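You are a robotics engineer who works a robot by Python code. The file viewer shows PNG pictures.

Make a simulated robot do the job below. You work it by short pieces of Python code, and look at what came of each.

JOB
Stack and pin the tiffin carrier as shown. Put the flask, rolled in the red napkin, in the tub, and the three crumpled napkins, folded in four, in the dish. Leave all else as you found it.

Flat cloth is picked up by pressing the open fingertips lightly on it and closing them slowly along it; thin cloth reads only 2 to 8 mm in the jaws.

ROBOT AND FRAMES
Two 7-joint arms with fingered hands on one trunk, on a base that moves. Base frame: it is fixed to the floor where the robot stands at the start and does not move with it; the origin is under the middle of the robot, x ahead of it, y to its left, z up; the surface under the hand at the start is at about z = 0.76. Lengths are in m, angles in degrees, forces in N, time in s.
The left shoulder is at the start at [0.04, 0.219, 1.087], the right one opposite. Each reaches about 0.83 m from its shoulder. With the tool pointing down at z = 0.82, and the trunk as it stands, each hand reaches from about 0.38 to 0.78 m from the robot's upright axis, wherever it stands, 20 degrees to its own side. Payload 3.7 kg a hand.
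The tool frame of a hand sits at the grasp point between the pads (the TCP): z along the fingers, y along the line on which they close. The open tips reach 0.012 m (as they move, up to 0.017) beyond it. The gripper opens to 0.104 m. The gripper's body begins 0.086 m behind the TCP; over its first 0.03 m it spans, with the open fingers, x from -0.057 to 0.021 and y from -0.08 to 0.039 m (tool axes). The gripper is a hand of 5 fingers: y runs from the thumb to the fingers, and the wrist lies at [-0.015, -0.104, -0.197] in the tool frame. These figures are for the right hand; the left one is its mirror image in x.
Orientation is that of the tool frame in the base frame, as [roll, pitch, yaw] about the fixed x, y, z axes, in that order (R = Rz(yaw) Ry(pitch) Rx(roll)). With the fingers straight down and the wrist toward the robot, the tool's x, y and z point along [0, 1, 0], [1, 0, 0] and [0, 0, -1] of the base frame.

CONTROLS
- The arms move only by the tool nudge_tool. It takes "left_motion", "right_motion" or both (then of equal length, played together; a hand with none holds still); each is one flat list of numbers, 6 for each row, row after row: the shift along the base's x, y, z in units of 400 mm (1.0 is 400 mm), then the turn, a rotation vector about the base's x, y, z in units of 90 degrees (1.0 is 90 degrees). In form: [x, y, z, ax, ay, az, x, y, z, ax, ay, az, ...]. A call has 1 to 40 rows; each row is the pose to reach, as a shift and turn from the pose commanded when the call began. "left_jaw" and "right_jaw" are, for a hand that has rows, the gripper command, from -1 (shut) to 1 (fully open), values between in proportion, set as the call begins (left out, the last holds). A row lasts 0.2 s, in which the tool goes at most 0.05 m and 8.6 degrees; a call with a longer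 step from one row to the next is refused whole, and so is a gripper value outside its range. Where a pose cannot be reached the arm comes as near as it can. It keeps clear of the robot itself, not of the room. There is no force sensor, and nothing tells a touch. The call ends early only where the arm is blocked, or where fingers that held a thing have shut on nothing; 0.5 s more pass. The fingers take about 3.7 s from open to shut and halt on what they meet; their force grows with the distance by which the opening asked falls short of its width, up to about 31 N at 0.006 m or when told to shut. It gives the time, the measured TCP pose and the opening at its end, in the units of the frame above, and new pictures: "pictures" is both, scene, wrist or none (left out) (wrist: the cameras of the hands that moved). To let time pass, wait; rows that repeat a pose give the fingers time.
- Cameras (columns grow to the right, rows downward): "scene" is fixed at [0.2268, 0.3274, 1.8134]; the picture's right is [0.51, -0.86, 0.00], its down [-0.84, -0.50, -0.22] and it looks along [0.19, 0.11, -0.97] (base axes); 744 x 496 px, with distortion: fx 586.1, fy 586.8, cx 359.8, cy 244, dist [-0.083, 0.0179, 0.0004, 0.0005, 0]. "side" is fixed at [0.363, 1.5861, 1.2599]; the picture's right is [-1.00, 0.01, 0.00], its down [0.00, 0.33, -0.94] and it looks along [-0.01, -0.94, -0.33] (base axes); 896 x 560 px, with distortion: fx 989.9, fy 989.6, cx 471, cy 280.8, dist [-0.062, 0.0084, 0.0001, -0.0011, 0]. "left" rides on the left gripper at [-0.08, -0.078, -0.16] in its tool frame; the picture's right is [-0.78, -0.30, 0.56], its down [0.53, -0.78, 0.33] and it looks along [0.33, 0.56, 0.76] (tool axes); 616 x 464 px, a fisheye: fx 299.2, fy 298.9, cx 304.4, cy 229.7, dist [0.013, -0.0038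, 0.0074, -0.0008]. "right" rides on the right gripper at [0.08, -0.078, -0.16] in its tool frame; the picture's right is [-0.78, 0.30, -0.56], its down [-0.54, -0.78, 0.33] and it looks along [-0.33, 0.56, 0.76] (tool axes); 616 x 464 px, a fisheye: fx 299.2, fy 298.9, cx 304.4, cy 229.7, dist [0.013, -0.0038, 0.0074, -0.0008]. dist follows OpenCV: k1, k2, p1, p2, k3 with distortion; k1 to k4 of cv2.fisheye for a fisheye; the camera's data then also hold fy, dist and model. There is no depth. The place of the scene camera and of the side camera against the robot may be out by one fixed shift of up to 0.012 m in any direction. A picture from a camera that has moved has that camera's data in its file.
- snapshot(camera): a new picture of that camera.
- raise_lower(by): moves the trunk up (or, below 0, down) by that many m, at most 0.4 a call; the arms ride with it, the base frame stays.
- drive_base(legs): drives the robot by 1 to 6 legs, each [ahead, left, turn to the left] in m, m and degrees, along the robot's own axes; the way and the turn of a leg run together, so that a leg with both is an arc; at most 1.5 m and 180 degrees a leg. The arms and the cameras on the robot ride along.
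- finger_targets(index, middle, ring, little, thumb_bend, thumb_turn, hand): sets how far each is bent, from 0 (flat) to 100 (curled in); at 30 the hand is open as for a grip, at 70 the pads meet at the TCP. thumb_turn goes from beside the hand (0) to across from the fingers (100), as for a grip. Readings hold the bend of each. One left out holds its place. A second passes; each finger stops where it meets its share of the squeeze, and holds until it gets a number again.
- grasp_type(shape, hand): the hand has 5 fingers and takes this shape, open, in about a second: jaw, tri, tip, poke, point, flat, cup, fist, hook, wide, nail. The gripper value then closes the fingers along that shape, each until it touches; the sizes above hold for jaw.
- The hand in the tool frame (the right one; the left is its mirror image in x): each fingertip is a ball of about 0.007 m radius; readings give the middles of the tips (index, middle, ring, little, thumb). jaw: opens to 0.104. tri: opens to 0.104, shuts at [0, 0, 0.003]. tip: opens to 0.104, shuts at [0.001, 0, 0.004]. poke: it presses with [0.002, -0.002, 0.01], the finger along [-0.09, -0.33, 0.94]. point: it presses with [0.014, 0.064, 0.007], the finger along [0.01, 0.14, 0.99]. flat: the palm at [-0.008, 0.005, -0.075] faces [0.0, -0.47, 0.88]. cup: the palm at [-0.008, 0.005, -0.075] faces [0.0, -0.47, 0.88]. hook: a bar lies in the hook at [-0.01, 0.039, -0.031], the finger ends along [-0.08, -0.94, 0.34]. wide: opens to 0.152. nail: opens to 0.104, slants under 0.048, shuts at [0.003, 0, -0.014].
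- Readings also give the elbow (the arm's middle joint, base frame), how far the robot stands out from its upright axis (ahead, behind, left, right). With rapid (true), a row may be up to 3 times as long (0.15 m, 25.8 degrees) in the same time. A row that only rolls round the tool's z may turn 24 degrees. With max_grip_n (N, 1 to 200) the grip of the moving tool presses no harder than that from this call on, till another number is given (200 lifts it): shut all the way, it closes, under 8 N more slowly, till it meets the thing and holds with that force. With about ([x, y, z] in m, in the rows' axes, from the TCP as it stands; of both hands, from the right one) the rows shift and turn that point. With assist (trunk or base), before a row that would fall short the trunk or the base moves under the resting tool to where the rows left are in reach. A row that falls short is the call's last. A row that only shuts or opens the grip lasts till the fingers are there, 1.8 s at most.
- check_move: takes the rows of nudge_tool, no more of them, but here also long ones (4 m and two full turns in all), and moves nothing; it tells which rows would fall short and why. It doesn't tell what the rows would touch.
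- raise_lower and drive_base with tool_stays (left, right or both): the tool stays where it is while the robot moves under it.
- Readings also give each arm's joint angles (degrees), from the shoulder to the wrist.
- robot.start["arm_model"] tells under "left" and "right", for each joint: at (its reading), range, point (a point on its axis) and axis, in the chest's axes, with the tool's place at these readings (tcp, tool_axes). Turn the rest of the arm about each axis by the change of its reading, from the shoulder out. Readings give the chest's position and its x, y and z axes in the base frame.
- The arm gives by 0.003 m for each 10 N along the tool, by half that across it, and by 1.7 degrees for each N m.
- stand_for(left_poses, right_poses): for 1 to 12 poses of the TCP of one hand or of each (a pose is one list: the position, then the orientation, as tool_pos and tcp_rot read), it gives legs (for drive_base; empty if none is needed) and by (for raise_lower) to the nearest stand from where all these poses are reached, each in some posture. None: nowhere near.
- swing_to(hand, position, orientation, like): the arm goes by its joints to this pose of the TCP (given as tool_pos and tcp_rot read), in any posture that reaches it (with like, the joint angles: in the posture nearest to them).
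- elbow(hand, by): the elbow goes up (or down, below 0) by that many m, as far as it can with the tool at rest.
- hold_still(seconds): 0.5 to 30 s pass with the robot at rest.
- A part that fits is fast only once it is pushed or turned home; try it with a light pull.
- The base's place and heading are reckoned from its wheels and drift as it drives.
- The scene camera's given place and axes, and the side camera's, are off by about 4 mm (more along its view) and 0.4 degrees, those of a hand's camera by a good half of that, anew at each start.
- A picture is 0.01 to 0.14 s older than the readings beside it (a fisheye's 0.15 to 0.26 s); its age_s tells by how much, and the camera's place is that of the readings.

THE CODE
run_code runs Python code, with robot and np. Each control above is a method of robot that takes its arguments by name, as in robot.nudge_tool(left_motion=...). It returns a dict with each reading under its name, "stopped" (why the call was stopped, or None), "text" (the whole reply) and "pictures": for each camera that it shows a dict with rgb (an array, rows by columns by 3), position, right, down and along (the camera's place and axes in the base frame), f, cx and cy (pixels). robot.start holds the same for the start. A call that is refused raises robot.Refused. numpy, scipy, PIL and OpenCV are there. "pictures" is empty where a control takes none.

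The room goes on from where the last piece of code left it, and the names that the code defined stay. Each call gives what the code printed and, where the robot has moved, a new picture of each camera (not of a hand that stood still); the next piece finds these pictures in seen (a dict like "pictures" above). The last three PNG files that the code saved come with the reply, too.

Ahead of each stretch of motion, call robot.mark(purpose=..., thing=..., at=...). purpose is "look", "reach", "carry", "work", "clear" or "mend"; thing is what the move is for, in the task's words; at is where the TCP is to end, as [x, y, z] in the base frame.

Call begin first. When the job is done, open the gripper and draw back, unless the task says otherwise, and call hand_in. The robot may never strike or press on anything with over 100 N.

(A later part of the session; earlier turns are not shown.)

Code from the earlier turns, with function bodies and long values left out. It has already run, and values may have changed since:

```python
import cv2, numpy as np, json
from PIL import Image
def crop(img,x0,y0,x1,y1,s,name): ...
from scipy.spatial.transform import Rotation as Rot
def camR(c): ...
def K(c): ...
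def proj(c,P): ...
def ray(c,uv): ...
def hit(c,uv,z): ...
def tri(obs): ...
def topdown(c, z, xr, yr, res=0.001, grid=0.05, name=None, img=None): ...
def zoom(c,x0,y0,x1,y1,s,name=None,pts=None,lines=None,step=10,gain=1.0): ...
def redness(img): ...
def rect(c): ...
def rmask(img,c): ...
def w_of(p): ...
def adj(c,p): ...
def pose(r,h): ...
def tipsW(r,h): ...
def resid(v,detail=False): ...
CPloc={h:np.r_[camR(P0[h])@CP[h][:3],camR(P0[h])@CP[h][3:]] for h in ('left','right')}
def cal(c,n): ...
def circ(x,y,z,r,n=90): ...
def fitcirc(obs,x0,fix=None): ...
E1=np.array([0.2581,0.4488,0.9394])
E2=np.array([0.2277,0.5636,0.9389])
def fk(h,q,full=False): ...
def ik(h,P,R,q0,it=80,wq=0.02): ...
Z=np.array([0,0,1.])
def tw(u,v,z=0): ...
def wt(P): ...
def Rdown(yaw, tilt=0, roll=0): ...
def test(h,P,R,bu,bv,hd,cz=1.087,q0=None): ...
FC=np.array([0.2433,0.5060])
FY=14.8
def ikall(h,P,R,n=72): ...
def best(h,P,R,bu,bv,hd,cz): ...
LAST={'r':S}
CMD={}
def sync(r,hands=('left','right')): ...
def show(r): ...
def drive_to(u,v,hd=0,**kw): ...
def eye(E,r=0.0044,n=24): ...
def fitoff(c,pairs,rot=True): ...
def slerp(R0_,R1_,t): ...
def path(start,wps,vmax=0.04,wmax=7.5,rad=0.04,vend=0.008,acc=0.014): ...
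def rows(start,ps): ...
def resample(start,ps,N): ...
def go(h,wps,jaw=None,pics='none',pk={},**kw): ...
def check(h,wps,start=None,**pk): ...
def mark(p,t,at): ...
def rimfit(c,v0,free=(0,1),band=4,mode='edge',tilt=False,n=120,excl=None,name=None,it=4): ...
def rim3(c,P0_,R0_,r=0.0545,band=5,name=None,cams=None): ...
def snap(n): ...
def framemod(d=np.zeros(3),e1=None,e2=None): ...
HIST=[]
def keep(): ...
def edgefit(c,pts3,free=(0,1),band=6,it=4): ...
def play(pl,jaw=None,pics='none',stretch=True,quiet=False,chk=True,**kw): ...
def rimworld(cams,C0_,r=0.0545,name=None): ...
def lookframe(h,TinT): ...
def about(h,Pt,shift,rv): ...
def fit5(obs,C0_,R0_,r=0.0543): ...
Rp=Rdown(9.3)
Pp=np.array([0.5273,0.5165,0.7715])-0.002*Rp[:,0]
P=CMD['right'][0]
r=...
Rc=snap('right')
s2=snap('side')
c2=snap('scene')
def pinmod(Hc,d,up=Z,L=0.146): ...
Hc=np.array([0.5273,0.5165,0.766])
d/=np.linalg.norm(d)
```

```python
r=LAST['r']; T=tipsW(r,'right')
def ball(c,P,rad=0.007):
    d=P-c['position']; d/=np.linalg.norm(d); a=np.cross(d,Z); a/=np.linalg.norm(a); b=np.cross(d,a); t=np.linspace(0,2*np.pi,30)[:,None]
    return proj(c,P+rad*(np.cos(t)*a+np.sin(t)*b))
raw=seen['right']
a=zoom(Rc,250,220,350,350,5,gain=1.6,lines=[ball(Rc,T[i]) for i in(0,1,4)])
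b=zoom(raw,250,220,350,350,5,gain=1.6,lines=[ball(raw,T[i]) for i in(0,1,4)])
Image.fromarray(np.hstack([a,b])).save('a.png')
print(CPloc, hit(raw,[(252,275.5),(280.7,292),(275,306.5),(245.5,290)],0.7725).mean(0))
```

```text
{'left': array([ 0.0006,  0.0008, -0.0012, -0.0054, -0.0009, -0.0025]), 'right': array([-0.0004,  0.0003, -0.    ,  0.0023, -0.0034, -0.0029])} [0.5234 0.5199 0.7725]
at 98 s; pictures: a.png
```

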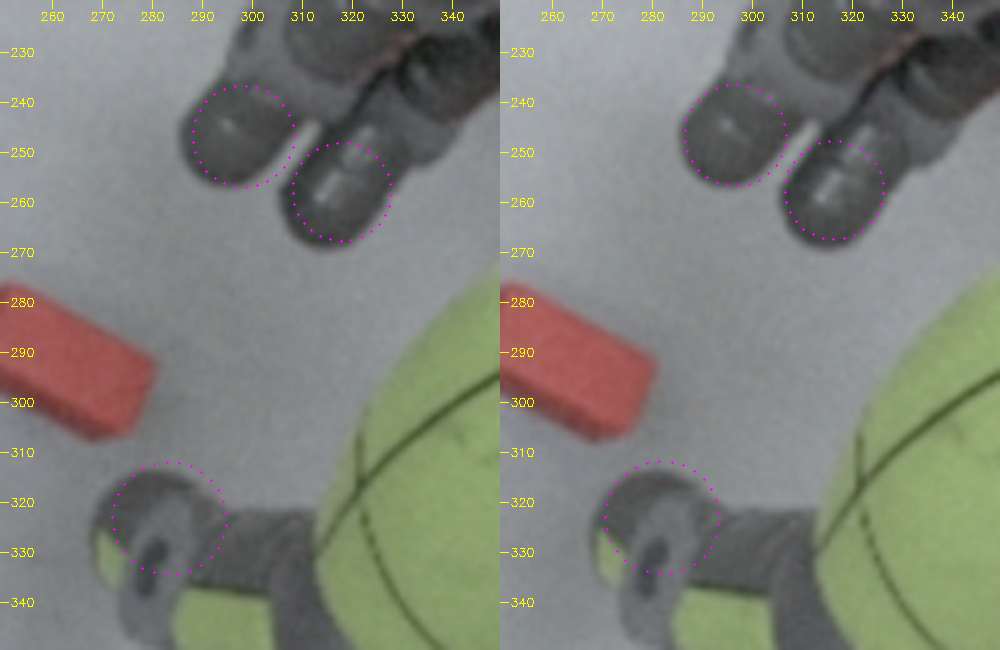

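```python
CPloc['right'][3:]+=np.array([0.8,2.2,0])/299.
Rc=cal(raw,'right'); print(proj(Rc,T[[0,1,4]]))
Rp=Rdown(9.7); Pp=np.array([0.5255,0.5190,0.772])-0.001*Rp[:,0]
go('right',[(Pp,Rp,0.012)],quiet=True,pk=dict(vend=0.004))
r=play({'right':[CMD['right']]*5},jaw={'right':-1},max_grip_n=16)
print(r['right_fingertips'])
Rc=snap('right'); s2=snap('side')
zoom(s2,275,330,375,410,9,'b.png',gain=1.4); zoom(Rc,230,230,350,350,7,'a.png',gain=1.5);
```

```text
[[296.0123 247.6323]
 [315.7334 258.7226]
 [281.3183 324.0596]]
t=102.0 stopped=None base=[-0.1551, 0.3398, 18.3] chest z=1.085
  left [0.1491, 0.7876, 0.8992] [172.3, 0.0, 101.9] w=0.1372 wide q [78, 88, -79, 130, 59, -55, 45] elbow(uvz) [0.03 0.91 1.08]
  right [0.5255, 0.516, 0.7727] [179.8, 0.1, 99.5] w=0.0057 tri q [80, 1, -96, 38, 57, -55, 59] elbow(uvz) [0.31 0.17 1.03]
[[0.0089, 0.0095, 0.0046], [-0.01, 0.0093, 0.004], [-0.0248, -0.0069, -0.0634], [-0.036, -0.0064, -0.07], [-0.0009, -0.0133, 0.0025]]
at 102 s; pictures: scene, right, side, b.png, a.png
```

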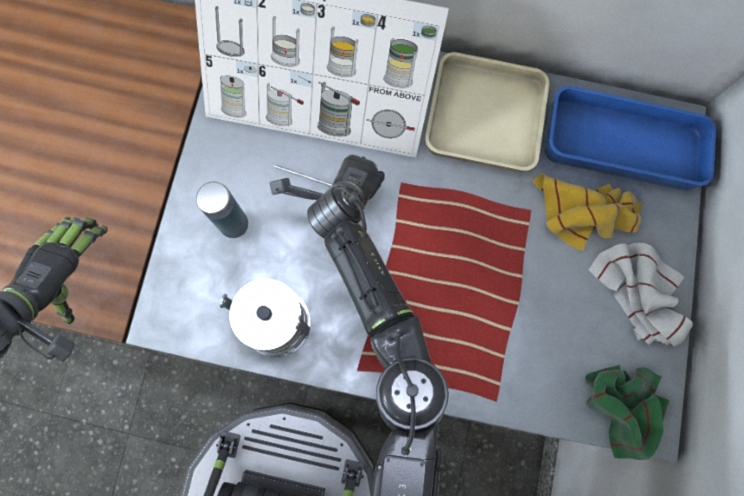

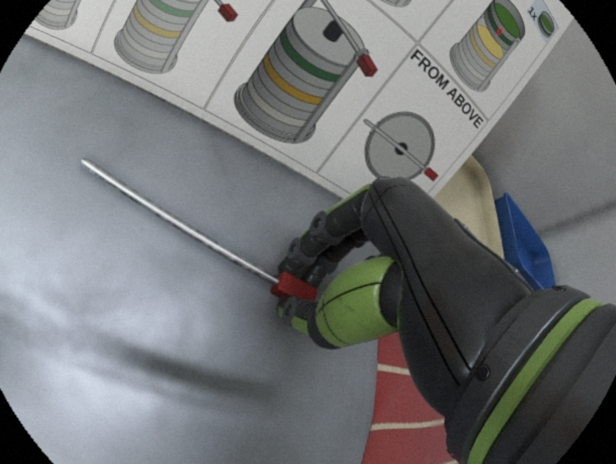

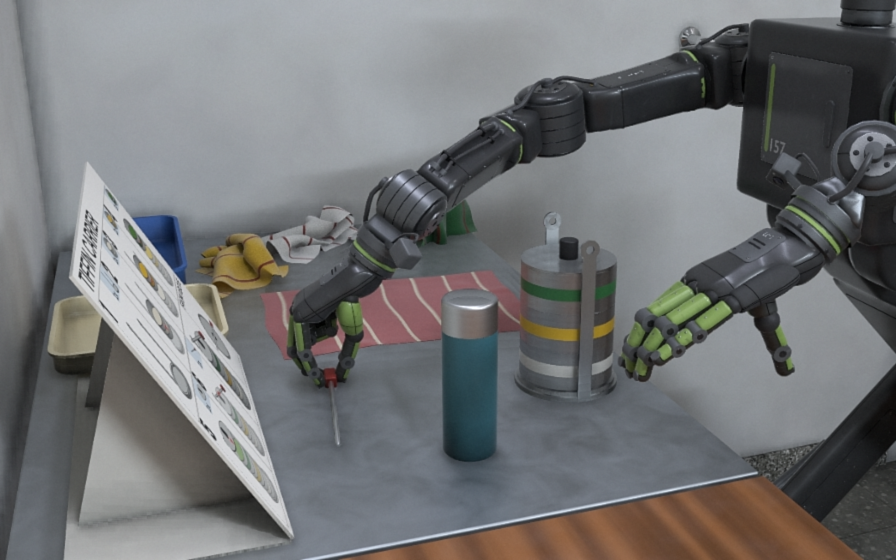

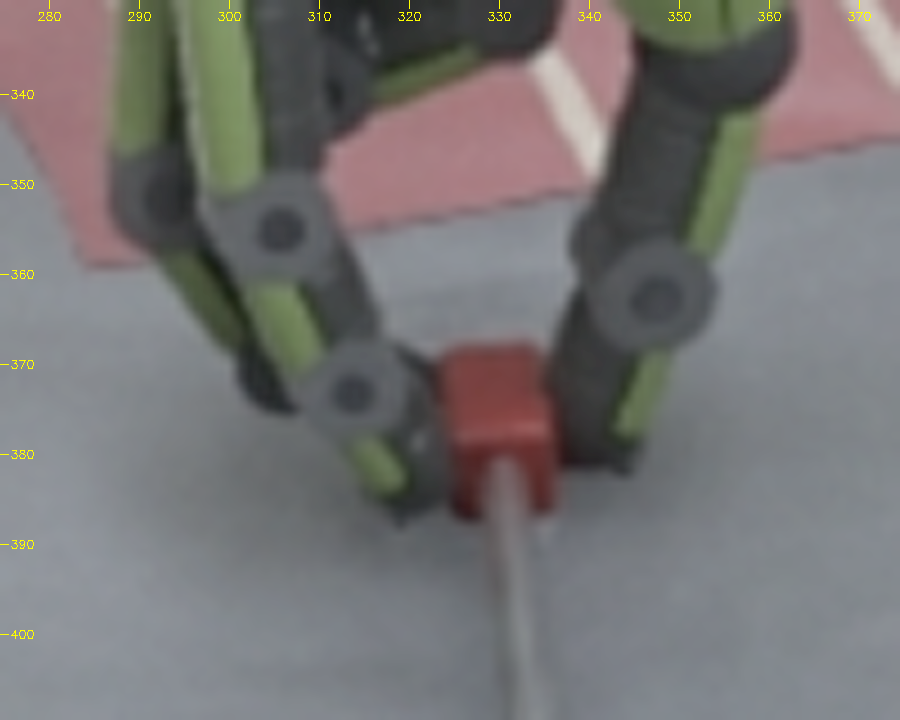

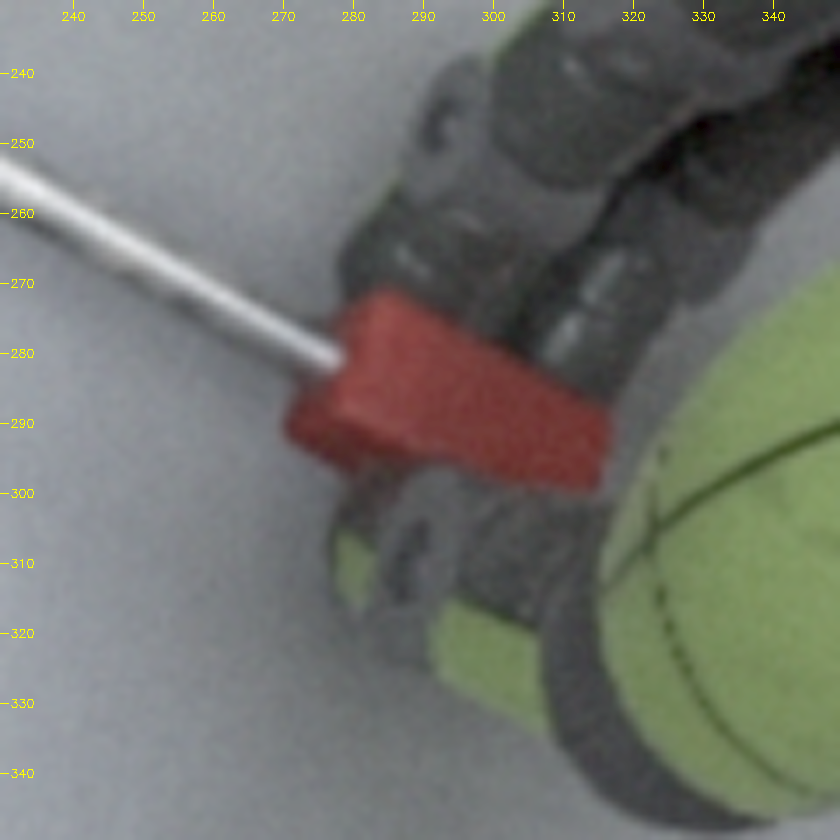

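```python
dE=(E2-E1)/np.linalg.norm(E2-E1)
Ri=Rdown(FY-1.0,0,0); Ri=Rot.from_rotvec(np.radians(1.5)*Ri[:,1]).as_matrix()@Ri; print(Ri[:,0])
Pi=E1-dE*(0.158+0.022)+[0.0,0.0,0.006]
mark('carry','pin',E1-dE*0.016+[0,0,0.006])
P=CMD['right'][0]
r=go('right',[(P+[0,0,0.03],None,0.012),(tw(0.58,0.16,0.93),Rdown(12)),(Pi-dE*0.01,Ri),(Pi,Ri,0.01)],pk=dict(rad=0.06,vmax=0.035))
print(r['right_fingertips'])
Rc=snap('right'); s2=snap('side'); c2=snap('scene'); keep()
```

```text
[-0.2385  0.9708  0.0262]
t=106.5 stopped=None base=[-0.1551, 0.3398, 18.3] chest z=1.085
  left [0.149, 0.7868, 0.8994] [172.3, -0.1, 101.9] w=0.1372 wide q [78, 88, -79, 130, 60, -55, 45] elbow(uvz) [0.03 0.91 1.08]
  right [0.3038, 0.2733, 0.9466] [179.7, -1.6, 103.6] w=0.0057 tri q [102, 63, -90, 135, 66, -84, 78] elbow(uvz) [ 0.16 -0.12  1.12]
[[0.0096, 0.0092, 0.0043], [-0.0092, 0.0099, 0.0035], [-0.0251, -0.0051, -0.0657], [-0.0365, -0.0055, -0.0701], [-0.0008, -0.0146, 0.0034]]
at 107 s; pictures: scene, right, side
```

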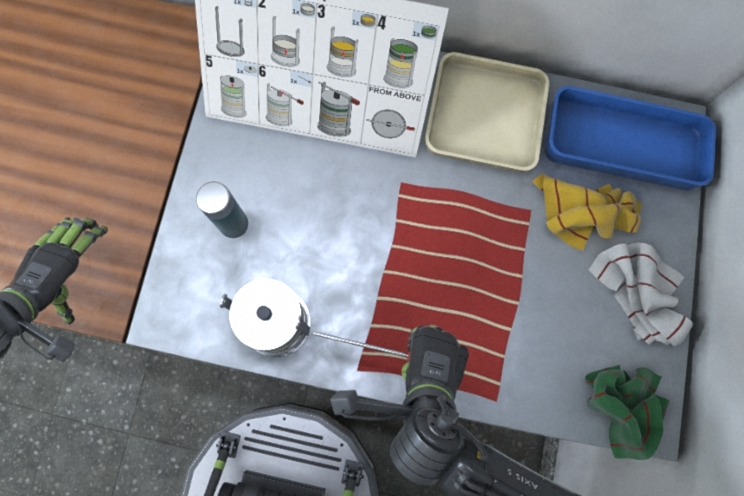

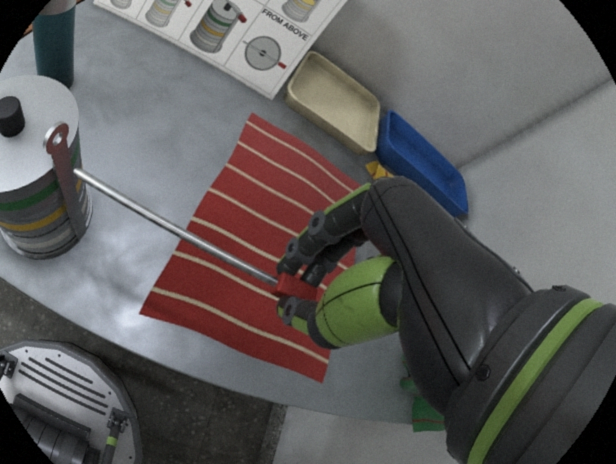

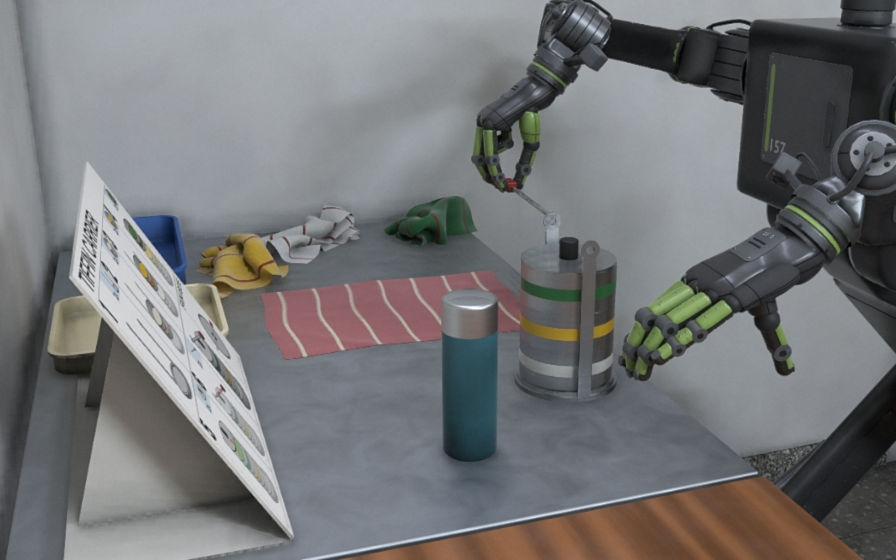

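```python
axis=E1+np.linspace(-0.19,0.14,67)[:,None]*dE
zoom(s2,495,165,610,270,9,'b.png',gain=1.2,lines=[proj(s2,axis)],step=5)
zoom(c2,210,285,420,370,6,'c.png',lines=[proj(c2,axis)],step=10)
zoom(Rc,20,105,130,215,9,'a.png',gain=1.3,lines=[proj(Rc,axis),proj(Rc,eye(E1,0.0105,40))],step=5);
```

```text
at 107 s; pictures: b.png, c.png, a.png
```

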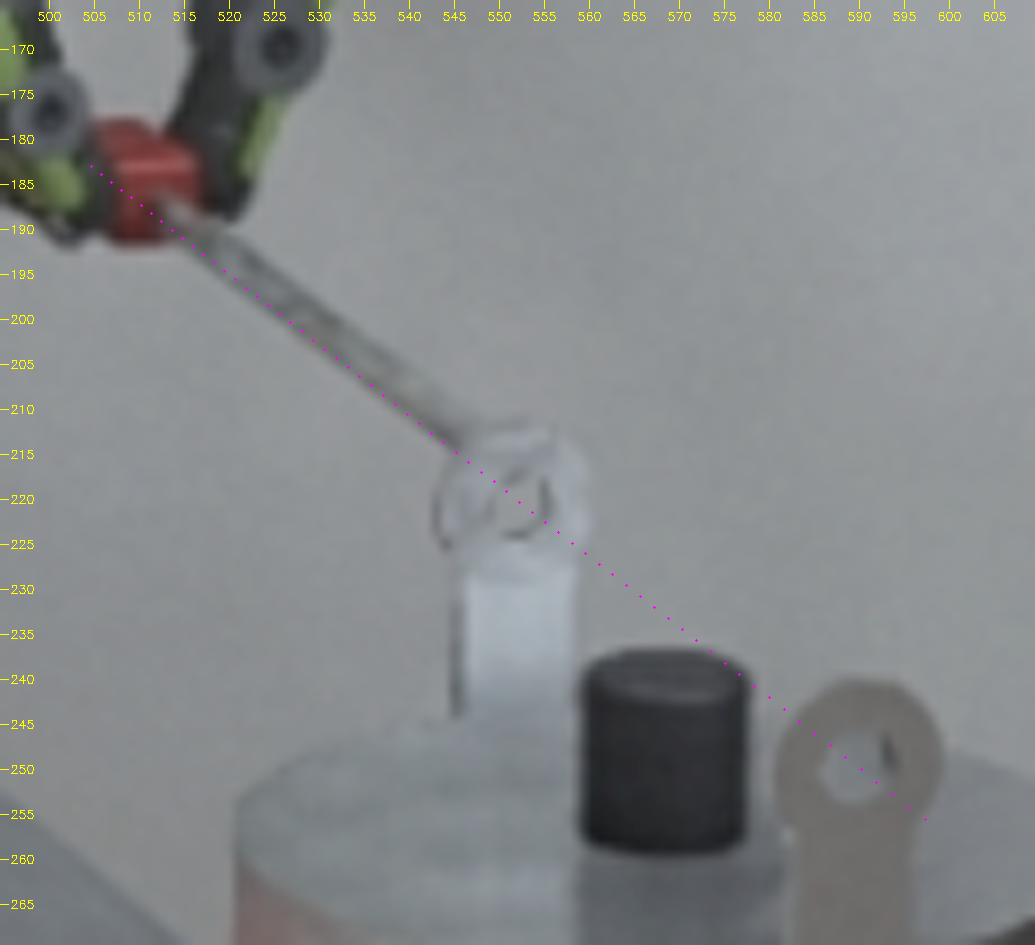

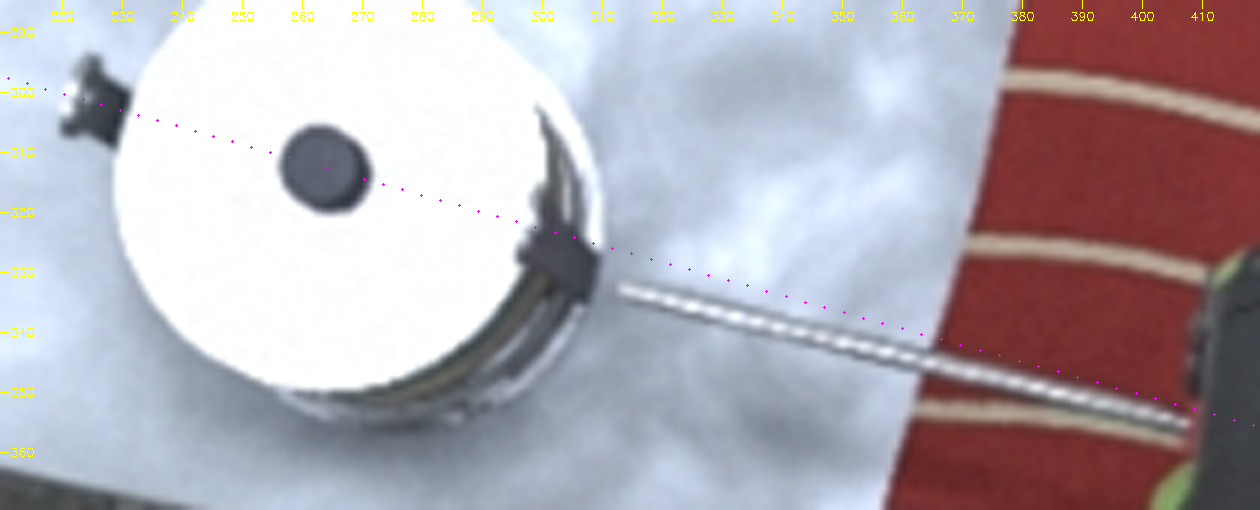

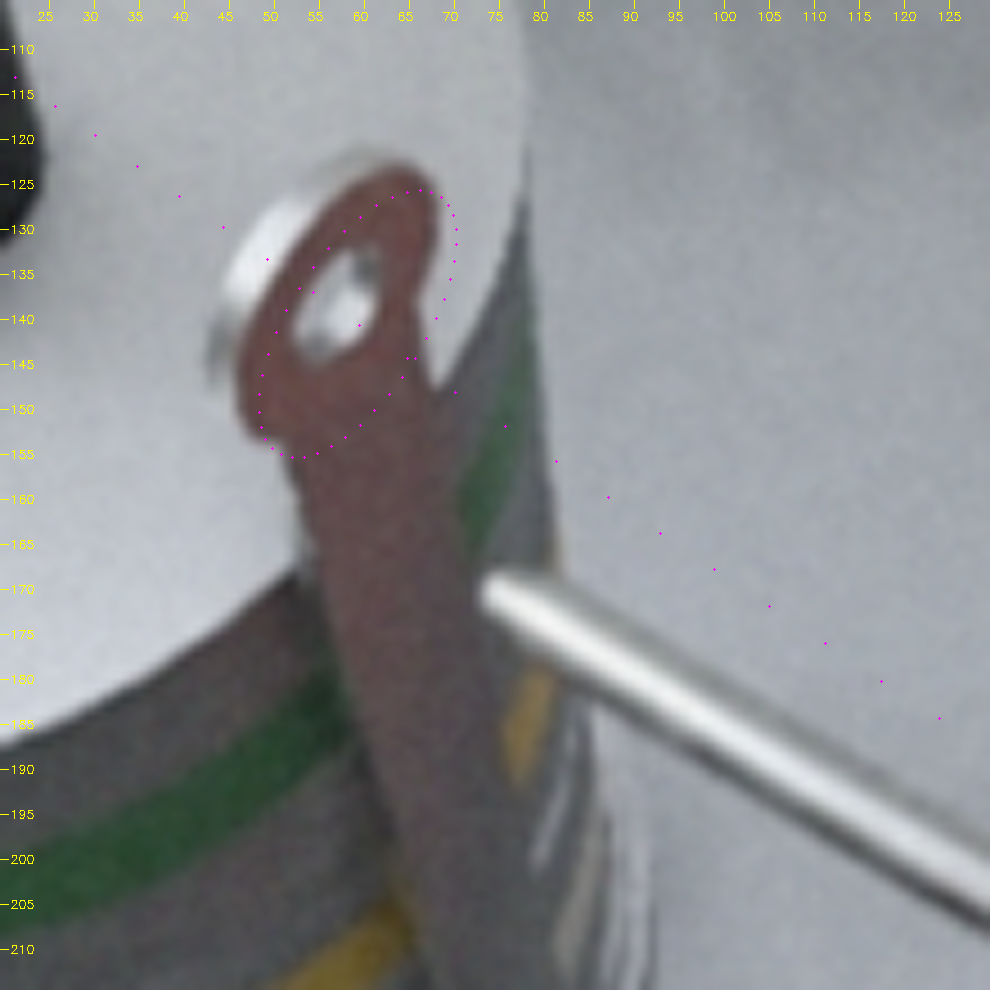

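```python
sE=np.cross(dE,Z); sE/=np.linalg.norm(sE)  # forward, across the axis
def line3(pairs):
    A=[];b=[]
    for c,p1,p2 in pairs:
        n=np.cross(ray(c,p1),ray(c,p2)); n/=np.linalg.norm(n); A.append(n); b.append(n@c['position'])
    A=np.array(A); b=np.array(b); d=np.linalg.svd(A)[2][-1]; d*=np.sign(d@dE)
    P=np.linalg.lstsq(np.vstack([A,dE]),np.r_[b,dE@E1],rcond=None)[0]
    print('at right eye: ahead %.1f up %.1f mm; slope ahead %.2f up %.2f deg'%((P-E1)@sE*1000,(P-E1)[2]*1000,np.degrees(d@sE),np.degrees(d[2]-dE[2])))
    return P,d
P,d=line3([(c2,(313.5,332.7),(407,355.2)),(s2,(513.3,187.6),(545,212.3))])
P2,d2=line3([(c2,(313.5,332.7),(407,355.2)),(Rc,(80,172.5),(277,282.3))])
P3,d3=line3([(s2,(513.3,187.6),(545,212.3)),(Rc,(80,172.5),(277,282.3))])
print('knob',tri([(s2,(568.4,239.4)),(c2,(262.8,312.2))]))
print('eyes',tri([(s2,(552.0,220.4)),(c2,(298.2,322.0))]),tri([(s2,(589.8,249.6)),(c2,(222.8,300.7))]))
tip=tri([(c2,(312.5,332.5)),(Rc,(73,170))]); print(tip,(tip[0]-E1)@dE)
print('eye by hand cam',hit(Rc,(56.8,138.5),0.9394)-(E1-0.002*dE))
```

```text
at right eye: ahead -9.5 up -5.0 mm; slope ahead -1.85 up -1.57 deg
at right eye: ahead -9.7 up -2.5 mm; slope ahead -1.86 up -1.41 deg
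at right eye: ahead -8.8 up -4.4 mm; slope ahead -1.80 up -1.54 deg
knob (array([0.2441, 0.505 , 0.9327]), [array([0.4, 0. ]), array([ 0.2, -0.2])])
eyes (array([0.2583, 0.4498, 0.9395]), [array([0.2, 0. ]), array([ 0.1, -0.1])]) (array([0.2277, 0.5656, 0.9396]), [array([ 0.2, -0. ]), array([ 0.1, -0.1])])
(array([0.2544, 0.4238, 0.9397]), [array([-0.7,  0.4]), array([ 1.9, -0.4])]) -0.023238341423403752
eye by hand cam [-0.0011  0.0046 -0.    ]
at 107 s; pictures: none, as the robot has not moved
```

```python
E1=np.array([0.2582,0.4494,0.9395]); E2=np.array([0.2277,0.5650,0.9394]); dE=(E2-E1)/np.linalg.norm(E2-E1); sE=np.cross(dE,Z); sE/=np.linalg.norm(sE)
def pinfix(P,d,adv,gain=1.0):
    """new TCP pose that puts the measured pin line (P,d) on the eyes' axis and advances it by adv"""
    p,R=CMD['right']; c=P+d*((p-P)@d)   # point of the pin line beside the TCP
    rv=np.cross(d,dE)*gain; Q=Rot.from_rotvec(rv).as_matrix()
    ct=E1+dE*((c-E1)@dE); ct=c+gain*(ct-c)+adv*dE
    return ct+Q@(p-c),Q@R
Pm=(2*P+P2+P3)/4; dm=(2*d+d2+d3); dm/=np.linalg.norm(dm)
mark('work','pin',E1-dE*0.016+[0,0,0.006])
Pn,Rn=pinfix(Pm,dm,0.015)
r=go('right',[(Pn-0.008*dE,Rn,0.004),(Pn,Rn,0.005)],pk=dict(vend=0.003,wmax=1.2))
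def pinlook():
    global Rc,s2,c2
    Rc=snap('right'); s2=snap('side'); c2=snap('scene'); axis=E1+np.linspace(-0.19,0.16,71)[:,None]*dE
    zoom(s2,495,170,615,275,9,'b.png',gain=1.2,lines=[proj(s2,axis)],step=5)
    zoom(c2,200,285,410,365,6,'c.png',lines=[proj(c2,axis)],step=10)
    zoom(Rc,20,100,330,330,4,'a.png',gain=1.3,step=10)
pinlook()
```

```text
t=107.7 stopped=None base=[-0.1551, 0.3398, 18.3] chest z=1.086
  left [0.1491, 0.787, 0.8992] [172.3, -0.1, 101.9] w=0.1372 wide q [78, 88, -79, 130, 59, -54, 45] elbow(uvz) [0.03 0.91 1.08]
  right [0.304, 0.2891, 0.9462] [180.0, -3.6, 101.9] w=0.0061 tri q [102, 60, -91, 134, 65, -84, 82] elbow(uvz) [ 0.17 -0.11  1.12]
at 108 s; pictures: scene, right, side, b.png, c.png, a.png
```

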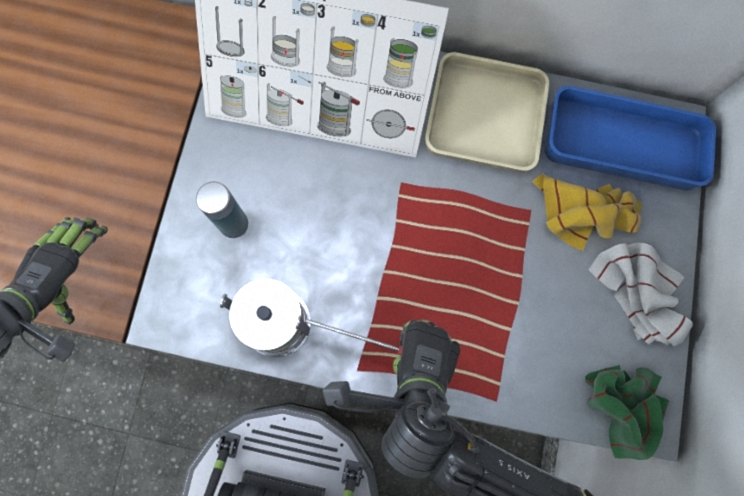

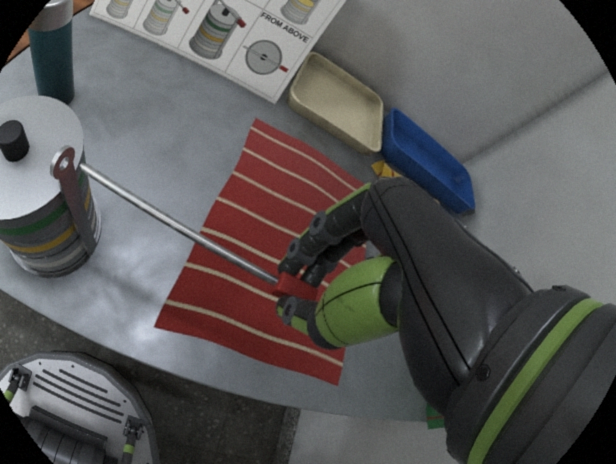

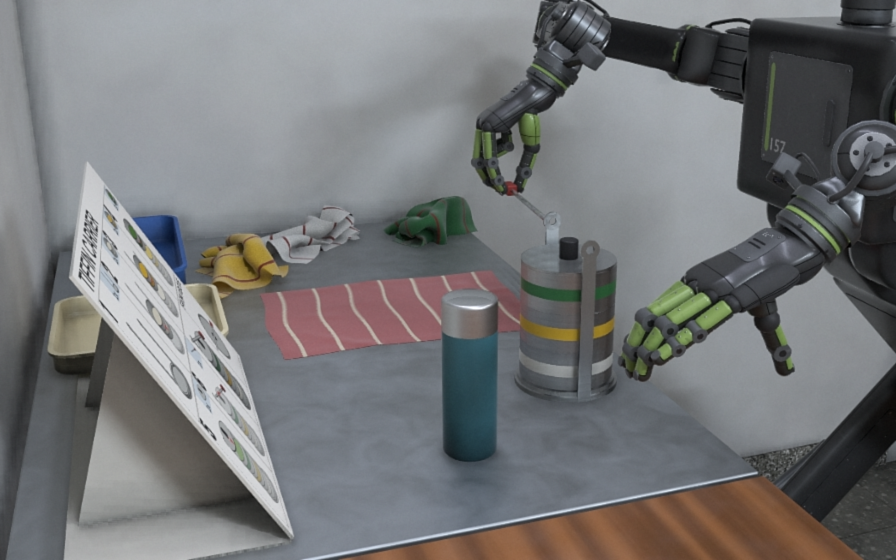

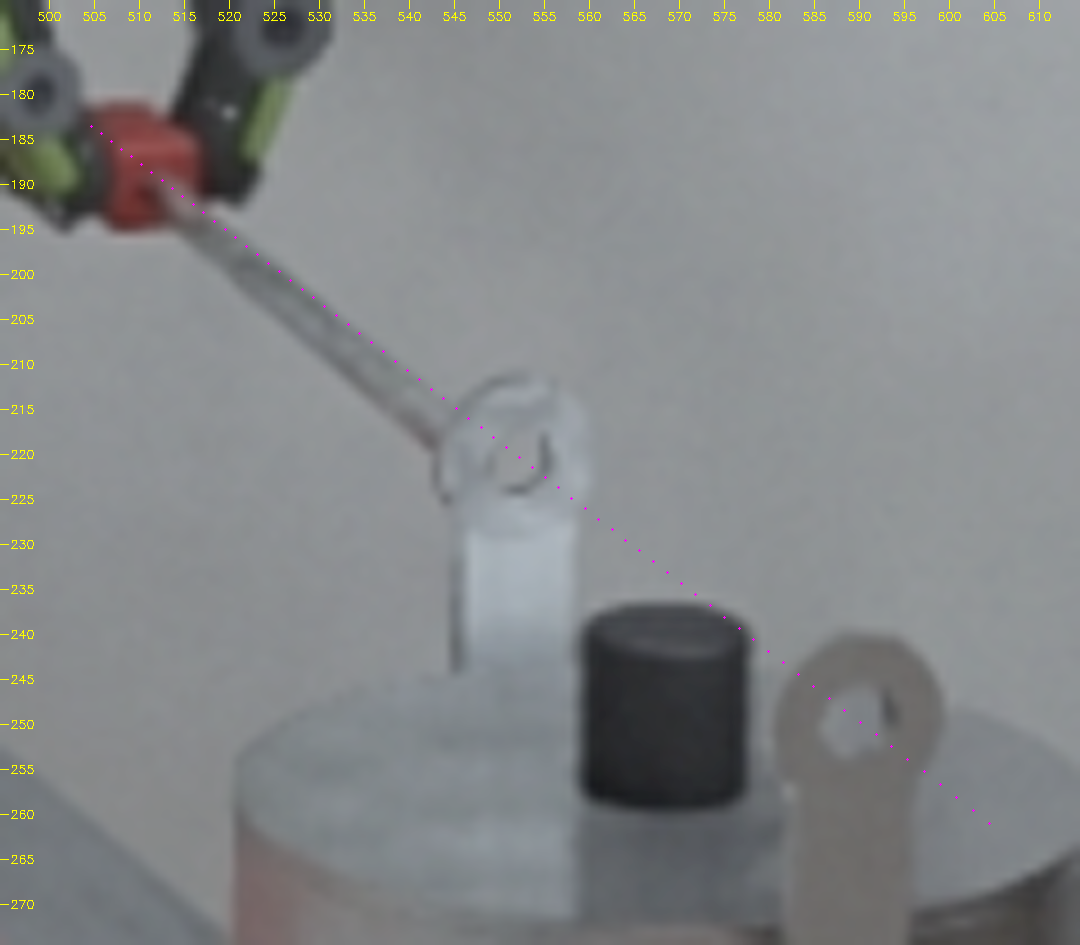

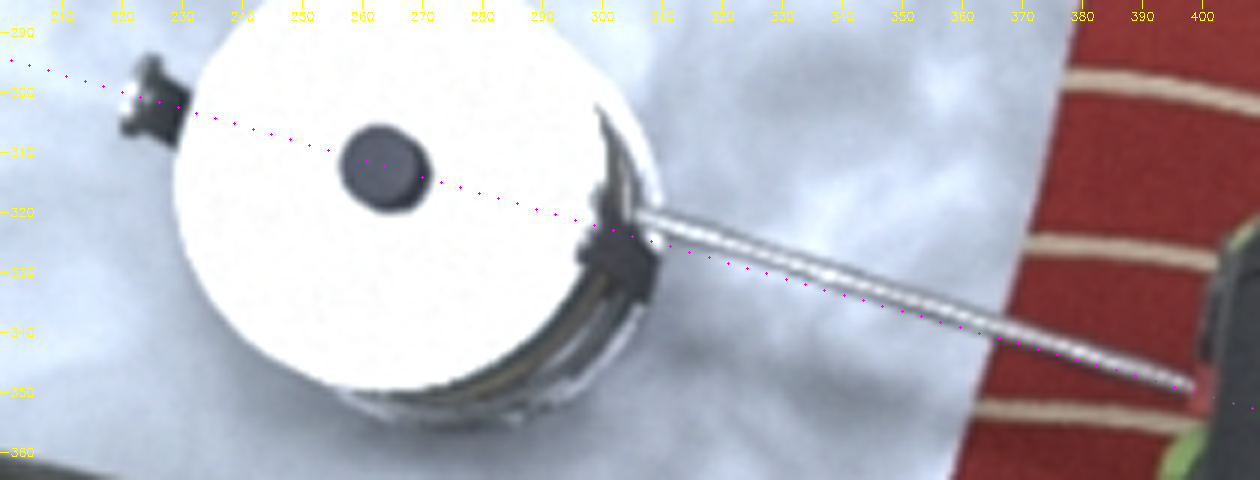

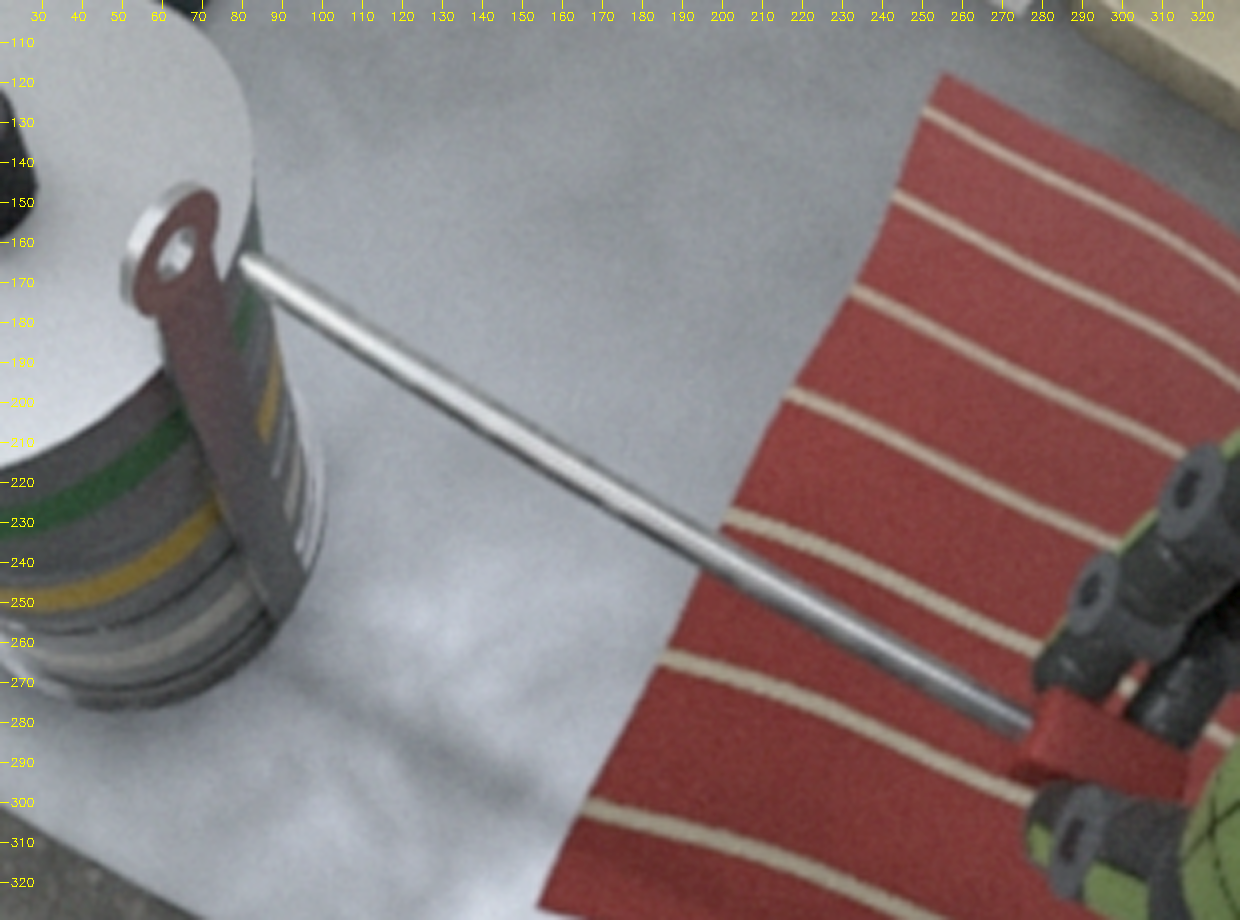

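```python
def pinrow(c,col,r0,r1):
    g=c['rgb'][r0:r1,col-1:col+2].astype(float).mean((1,2)); w=np.clip(g-(g.max()-25),0,None); return r0+(w*np.arange(len(g))).sum()/w.sum()
for i in range(5):
    rr=robot.snapshot(camera='right'); c=rr['pictures']['right']; print(rr.get('time_s'),c['age_s'],round(pinrow(c,100,160,195),2),round(pinrow(c,140,185,215),2))
print(round(pinrow(HIST[-1][1]['right'],100,160,195),2), round(pinrow(seen['right'],100,160,195),2))
```

```text
None 0.23 177.57 202.78
None 0.23 177.59 202.78
None 0.23 177.67 202.75
None 0.23 177.63 202.7
None 0.23 177.67 202.69
172.91 177.62
at 108 s; pictures: none, as the robot has not moved
```

```python
P,d=line3([(c2,(307,320.1),(397.5,348.7)),(s2,(512.5,190.4),(543,217.0))])
P2,d2=line3([(c2,(307,320.1),(397.5,348.7)),(Rc,(85,167),(277,281.3))])
P3,d3=line3([(s2,(512.5,190.4),(543,217.0)),(Rc,(85,167),(277,281.3))])
Pm=(2*P+P2+P3)/4; dm=(2*d+d2+d3); dm/=np.linalg.norm(dm)
Pn,Rn=pinfix(Pm,dm,0.003)
r=go('right',[(Pn,Rn,0.003)],pk=dict(vend=0.002,wmax=0.5)); print(r['right_fingertips'])
pinlook(); zoom(Rc,35,130,125,210,11,'a.png',gain=1.3,step=5);
```

```text
at right eye: ahead 6.6 up 0.4 mm; slope ahead 1.98 up 0.14 deg
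at right eye: ahead 6.7 up -0.8 mm; slope ahead 2.05 up -0.89 deg
at right eye: ahead 6.3 up 0.1 mm; slope ahead 1.71 up -0.11 deg
t=108.8 stopped=None base=[-0.1551, 0.3398, 18.3] chest z=1.086
  left [0.149, 0.7868, 0.8994] [172.3, -0.1, 101.9] w=0.1372 wide q [78, 88, -79, 130, 59, -54, 45] elbow(uvz) [0.03 0.91 1.08]
  right [0.3017, 0.291, 0.9459] [179.7, -3.5, 103.8] w=0.0061 tri q [102, 61, -91, 134, 65, -83, 81] elbow(uvz) [ 0.17 -0.11  1.12]
[[0.0089, 0.0089, 0.0036], [-0.0092, 0.0099, 0.0035], [-0.0251, -0.0051, -0.0657], [-0.0365, -0.0055, -0.0701], [-0.0007, -0.0142, 0.0032]]
at 109 s; pictures: scene, side, b.png, c.png, a.png
```

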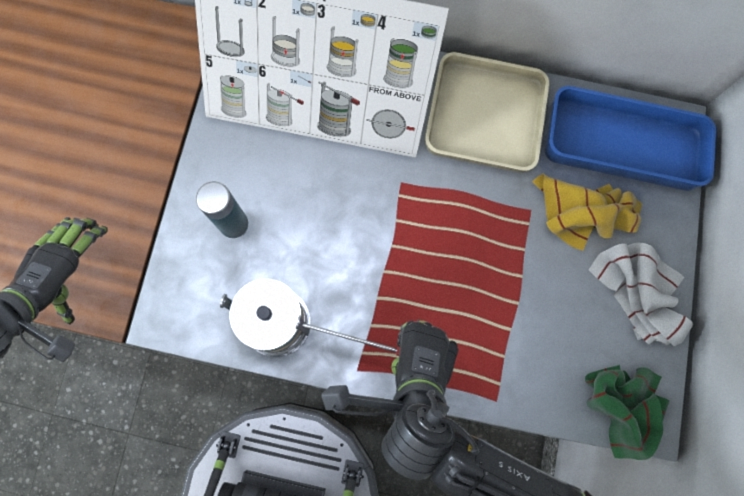

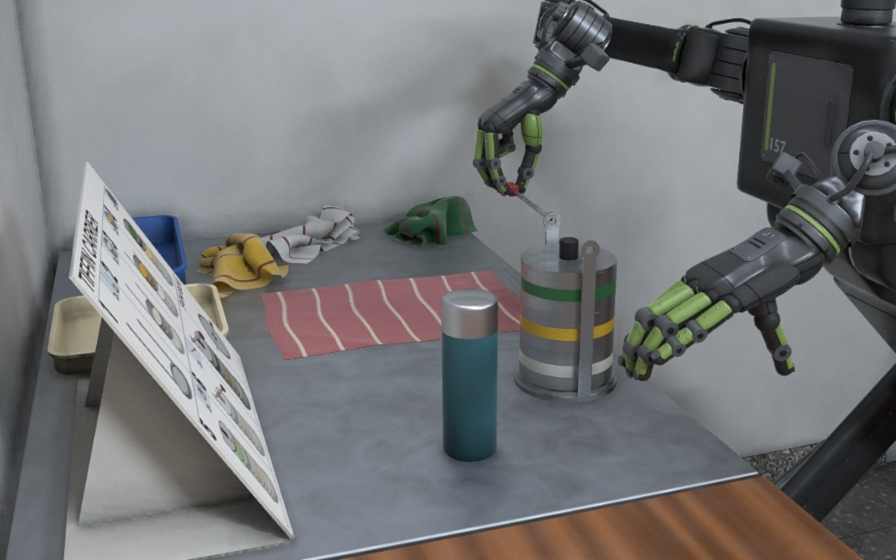

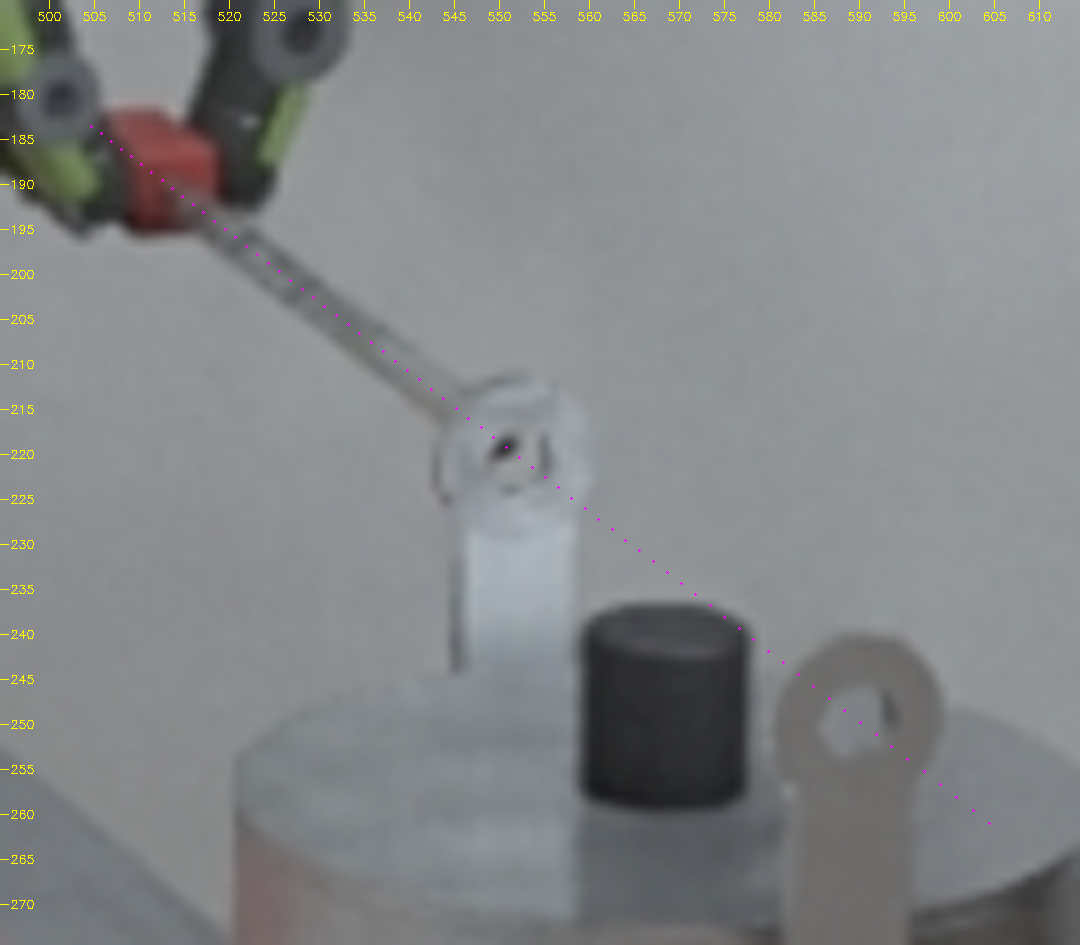

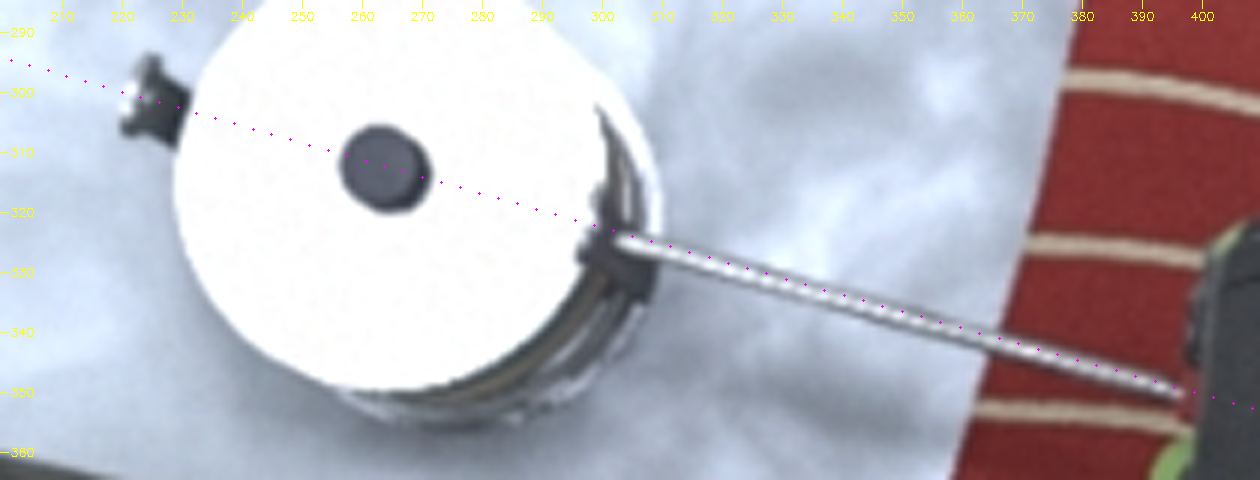

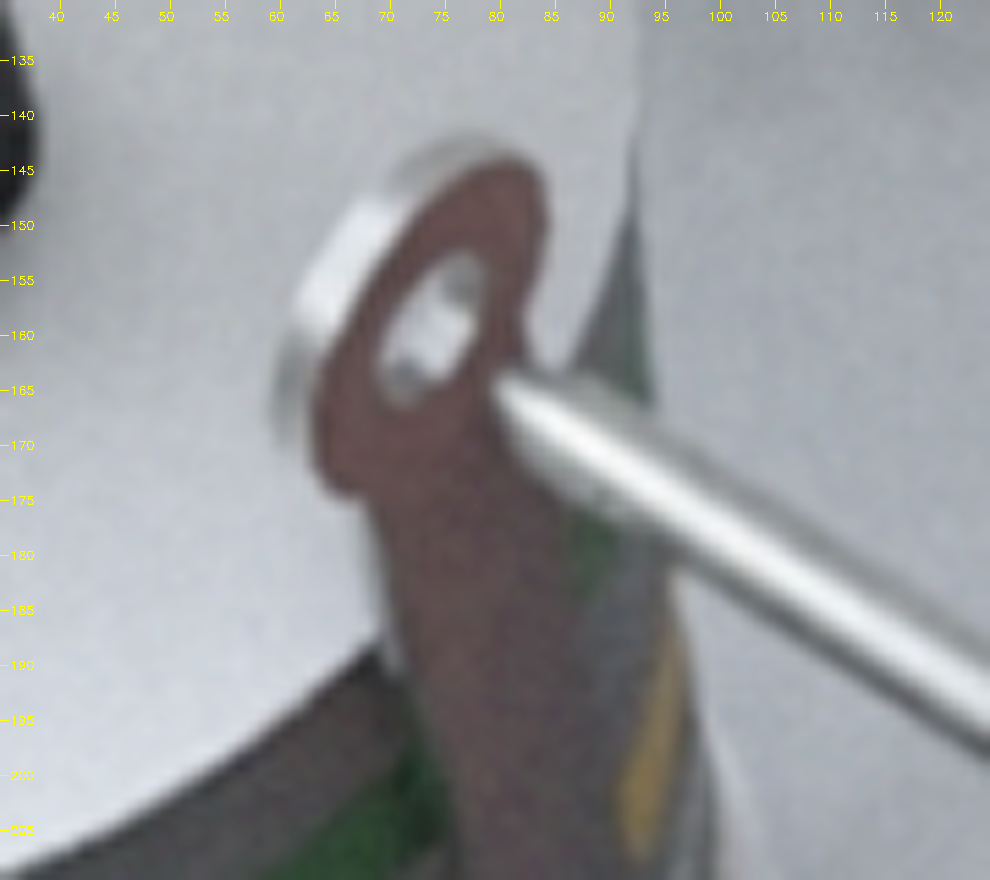

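```python
r=go('right',[(CMD['right'][0]+0.014*dE+0.0005*sE,None,0.004)],pk=dict(vend=0.004))
pinlook(); zoom(Rc,45,130,135,210,11,'a.png',gain=1.3,step=5);
```

```text
t=109.9 stopped=None base=[-0.1551, 0.3398, 18.3] chest z=1.086
  left [0.1491, 0.787, 0.8992] [172.3, -0.1, 101.9] w=0.1372 wide q [78, 88, -79, 130, 59, -54, 45] elbow(uvz) [0.03 0.91 1.08]
  right [0.2991, 0.3051, 0.9457] [179.7, -3.4, 103.8] w=0.0061 tri q [102, 58, -90, 134, 65, -84, 83] elbow(uvz) [ 0.18 -0.1   1.12]
at 110 s; pictures: scene, right, side, b.png, c.png, a.png
```

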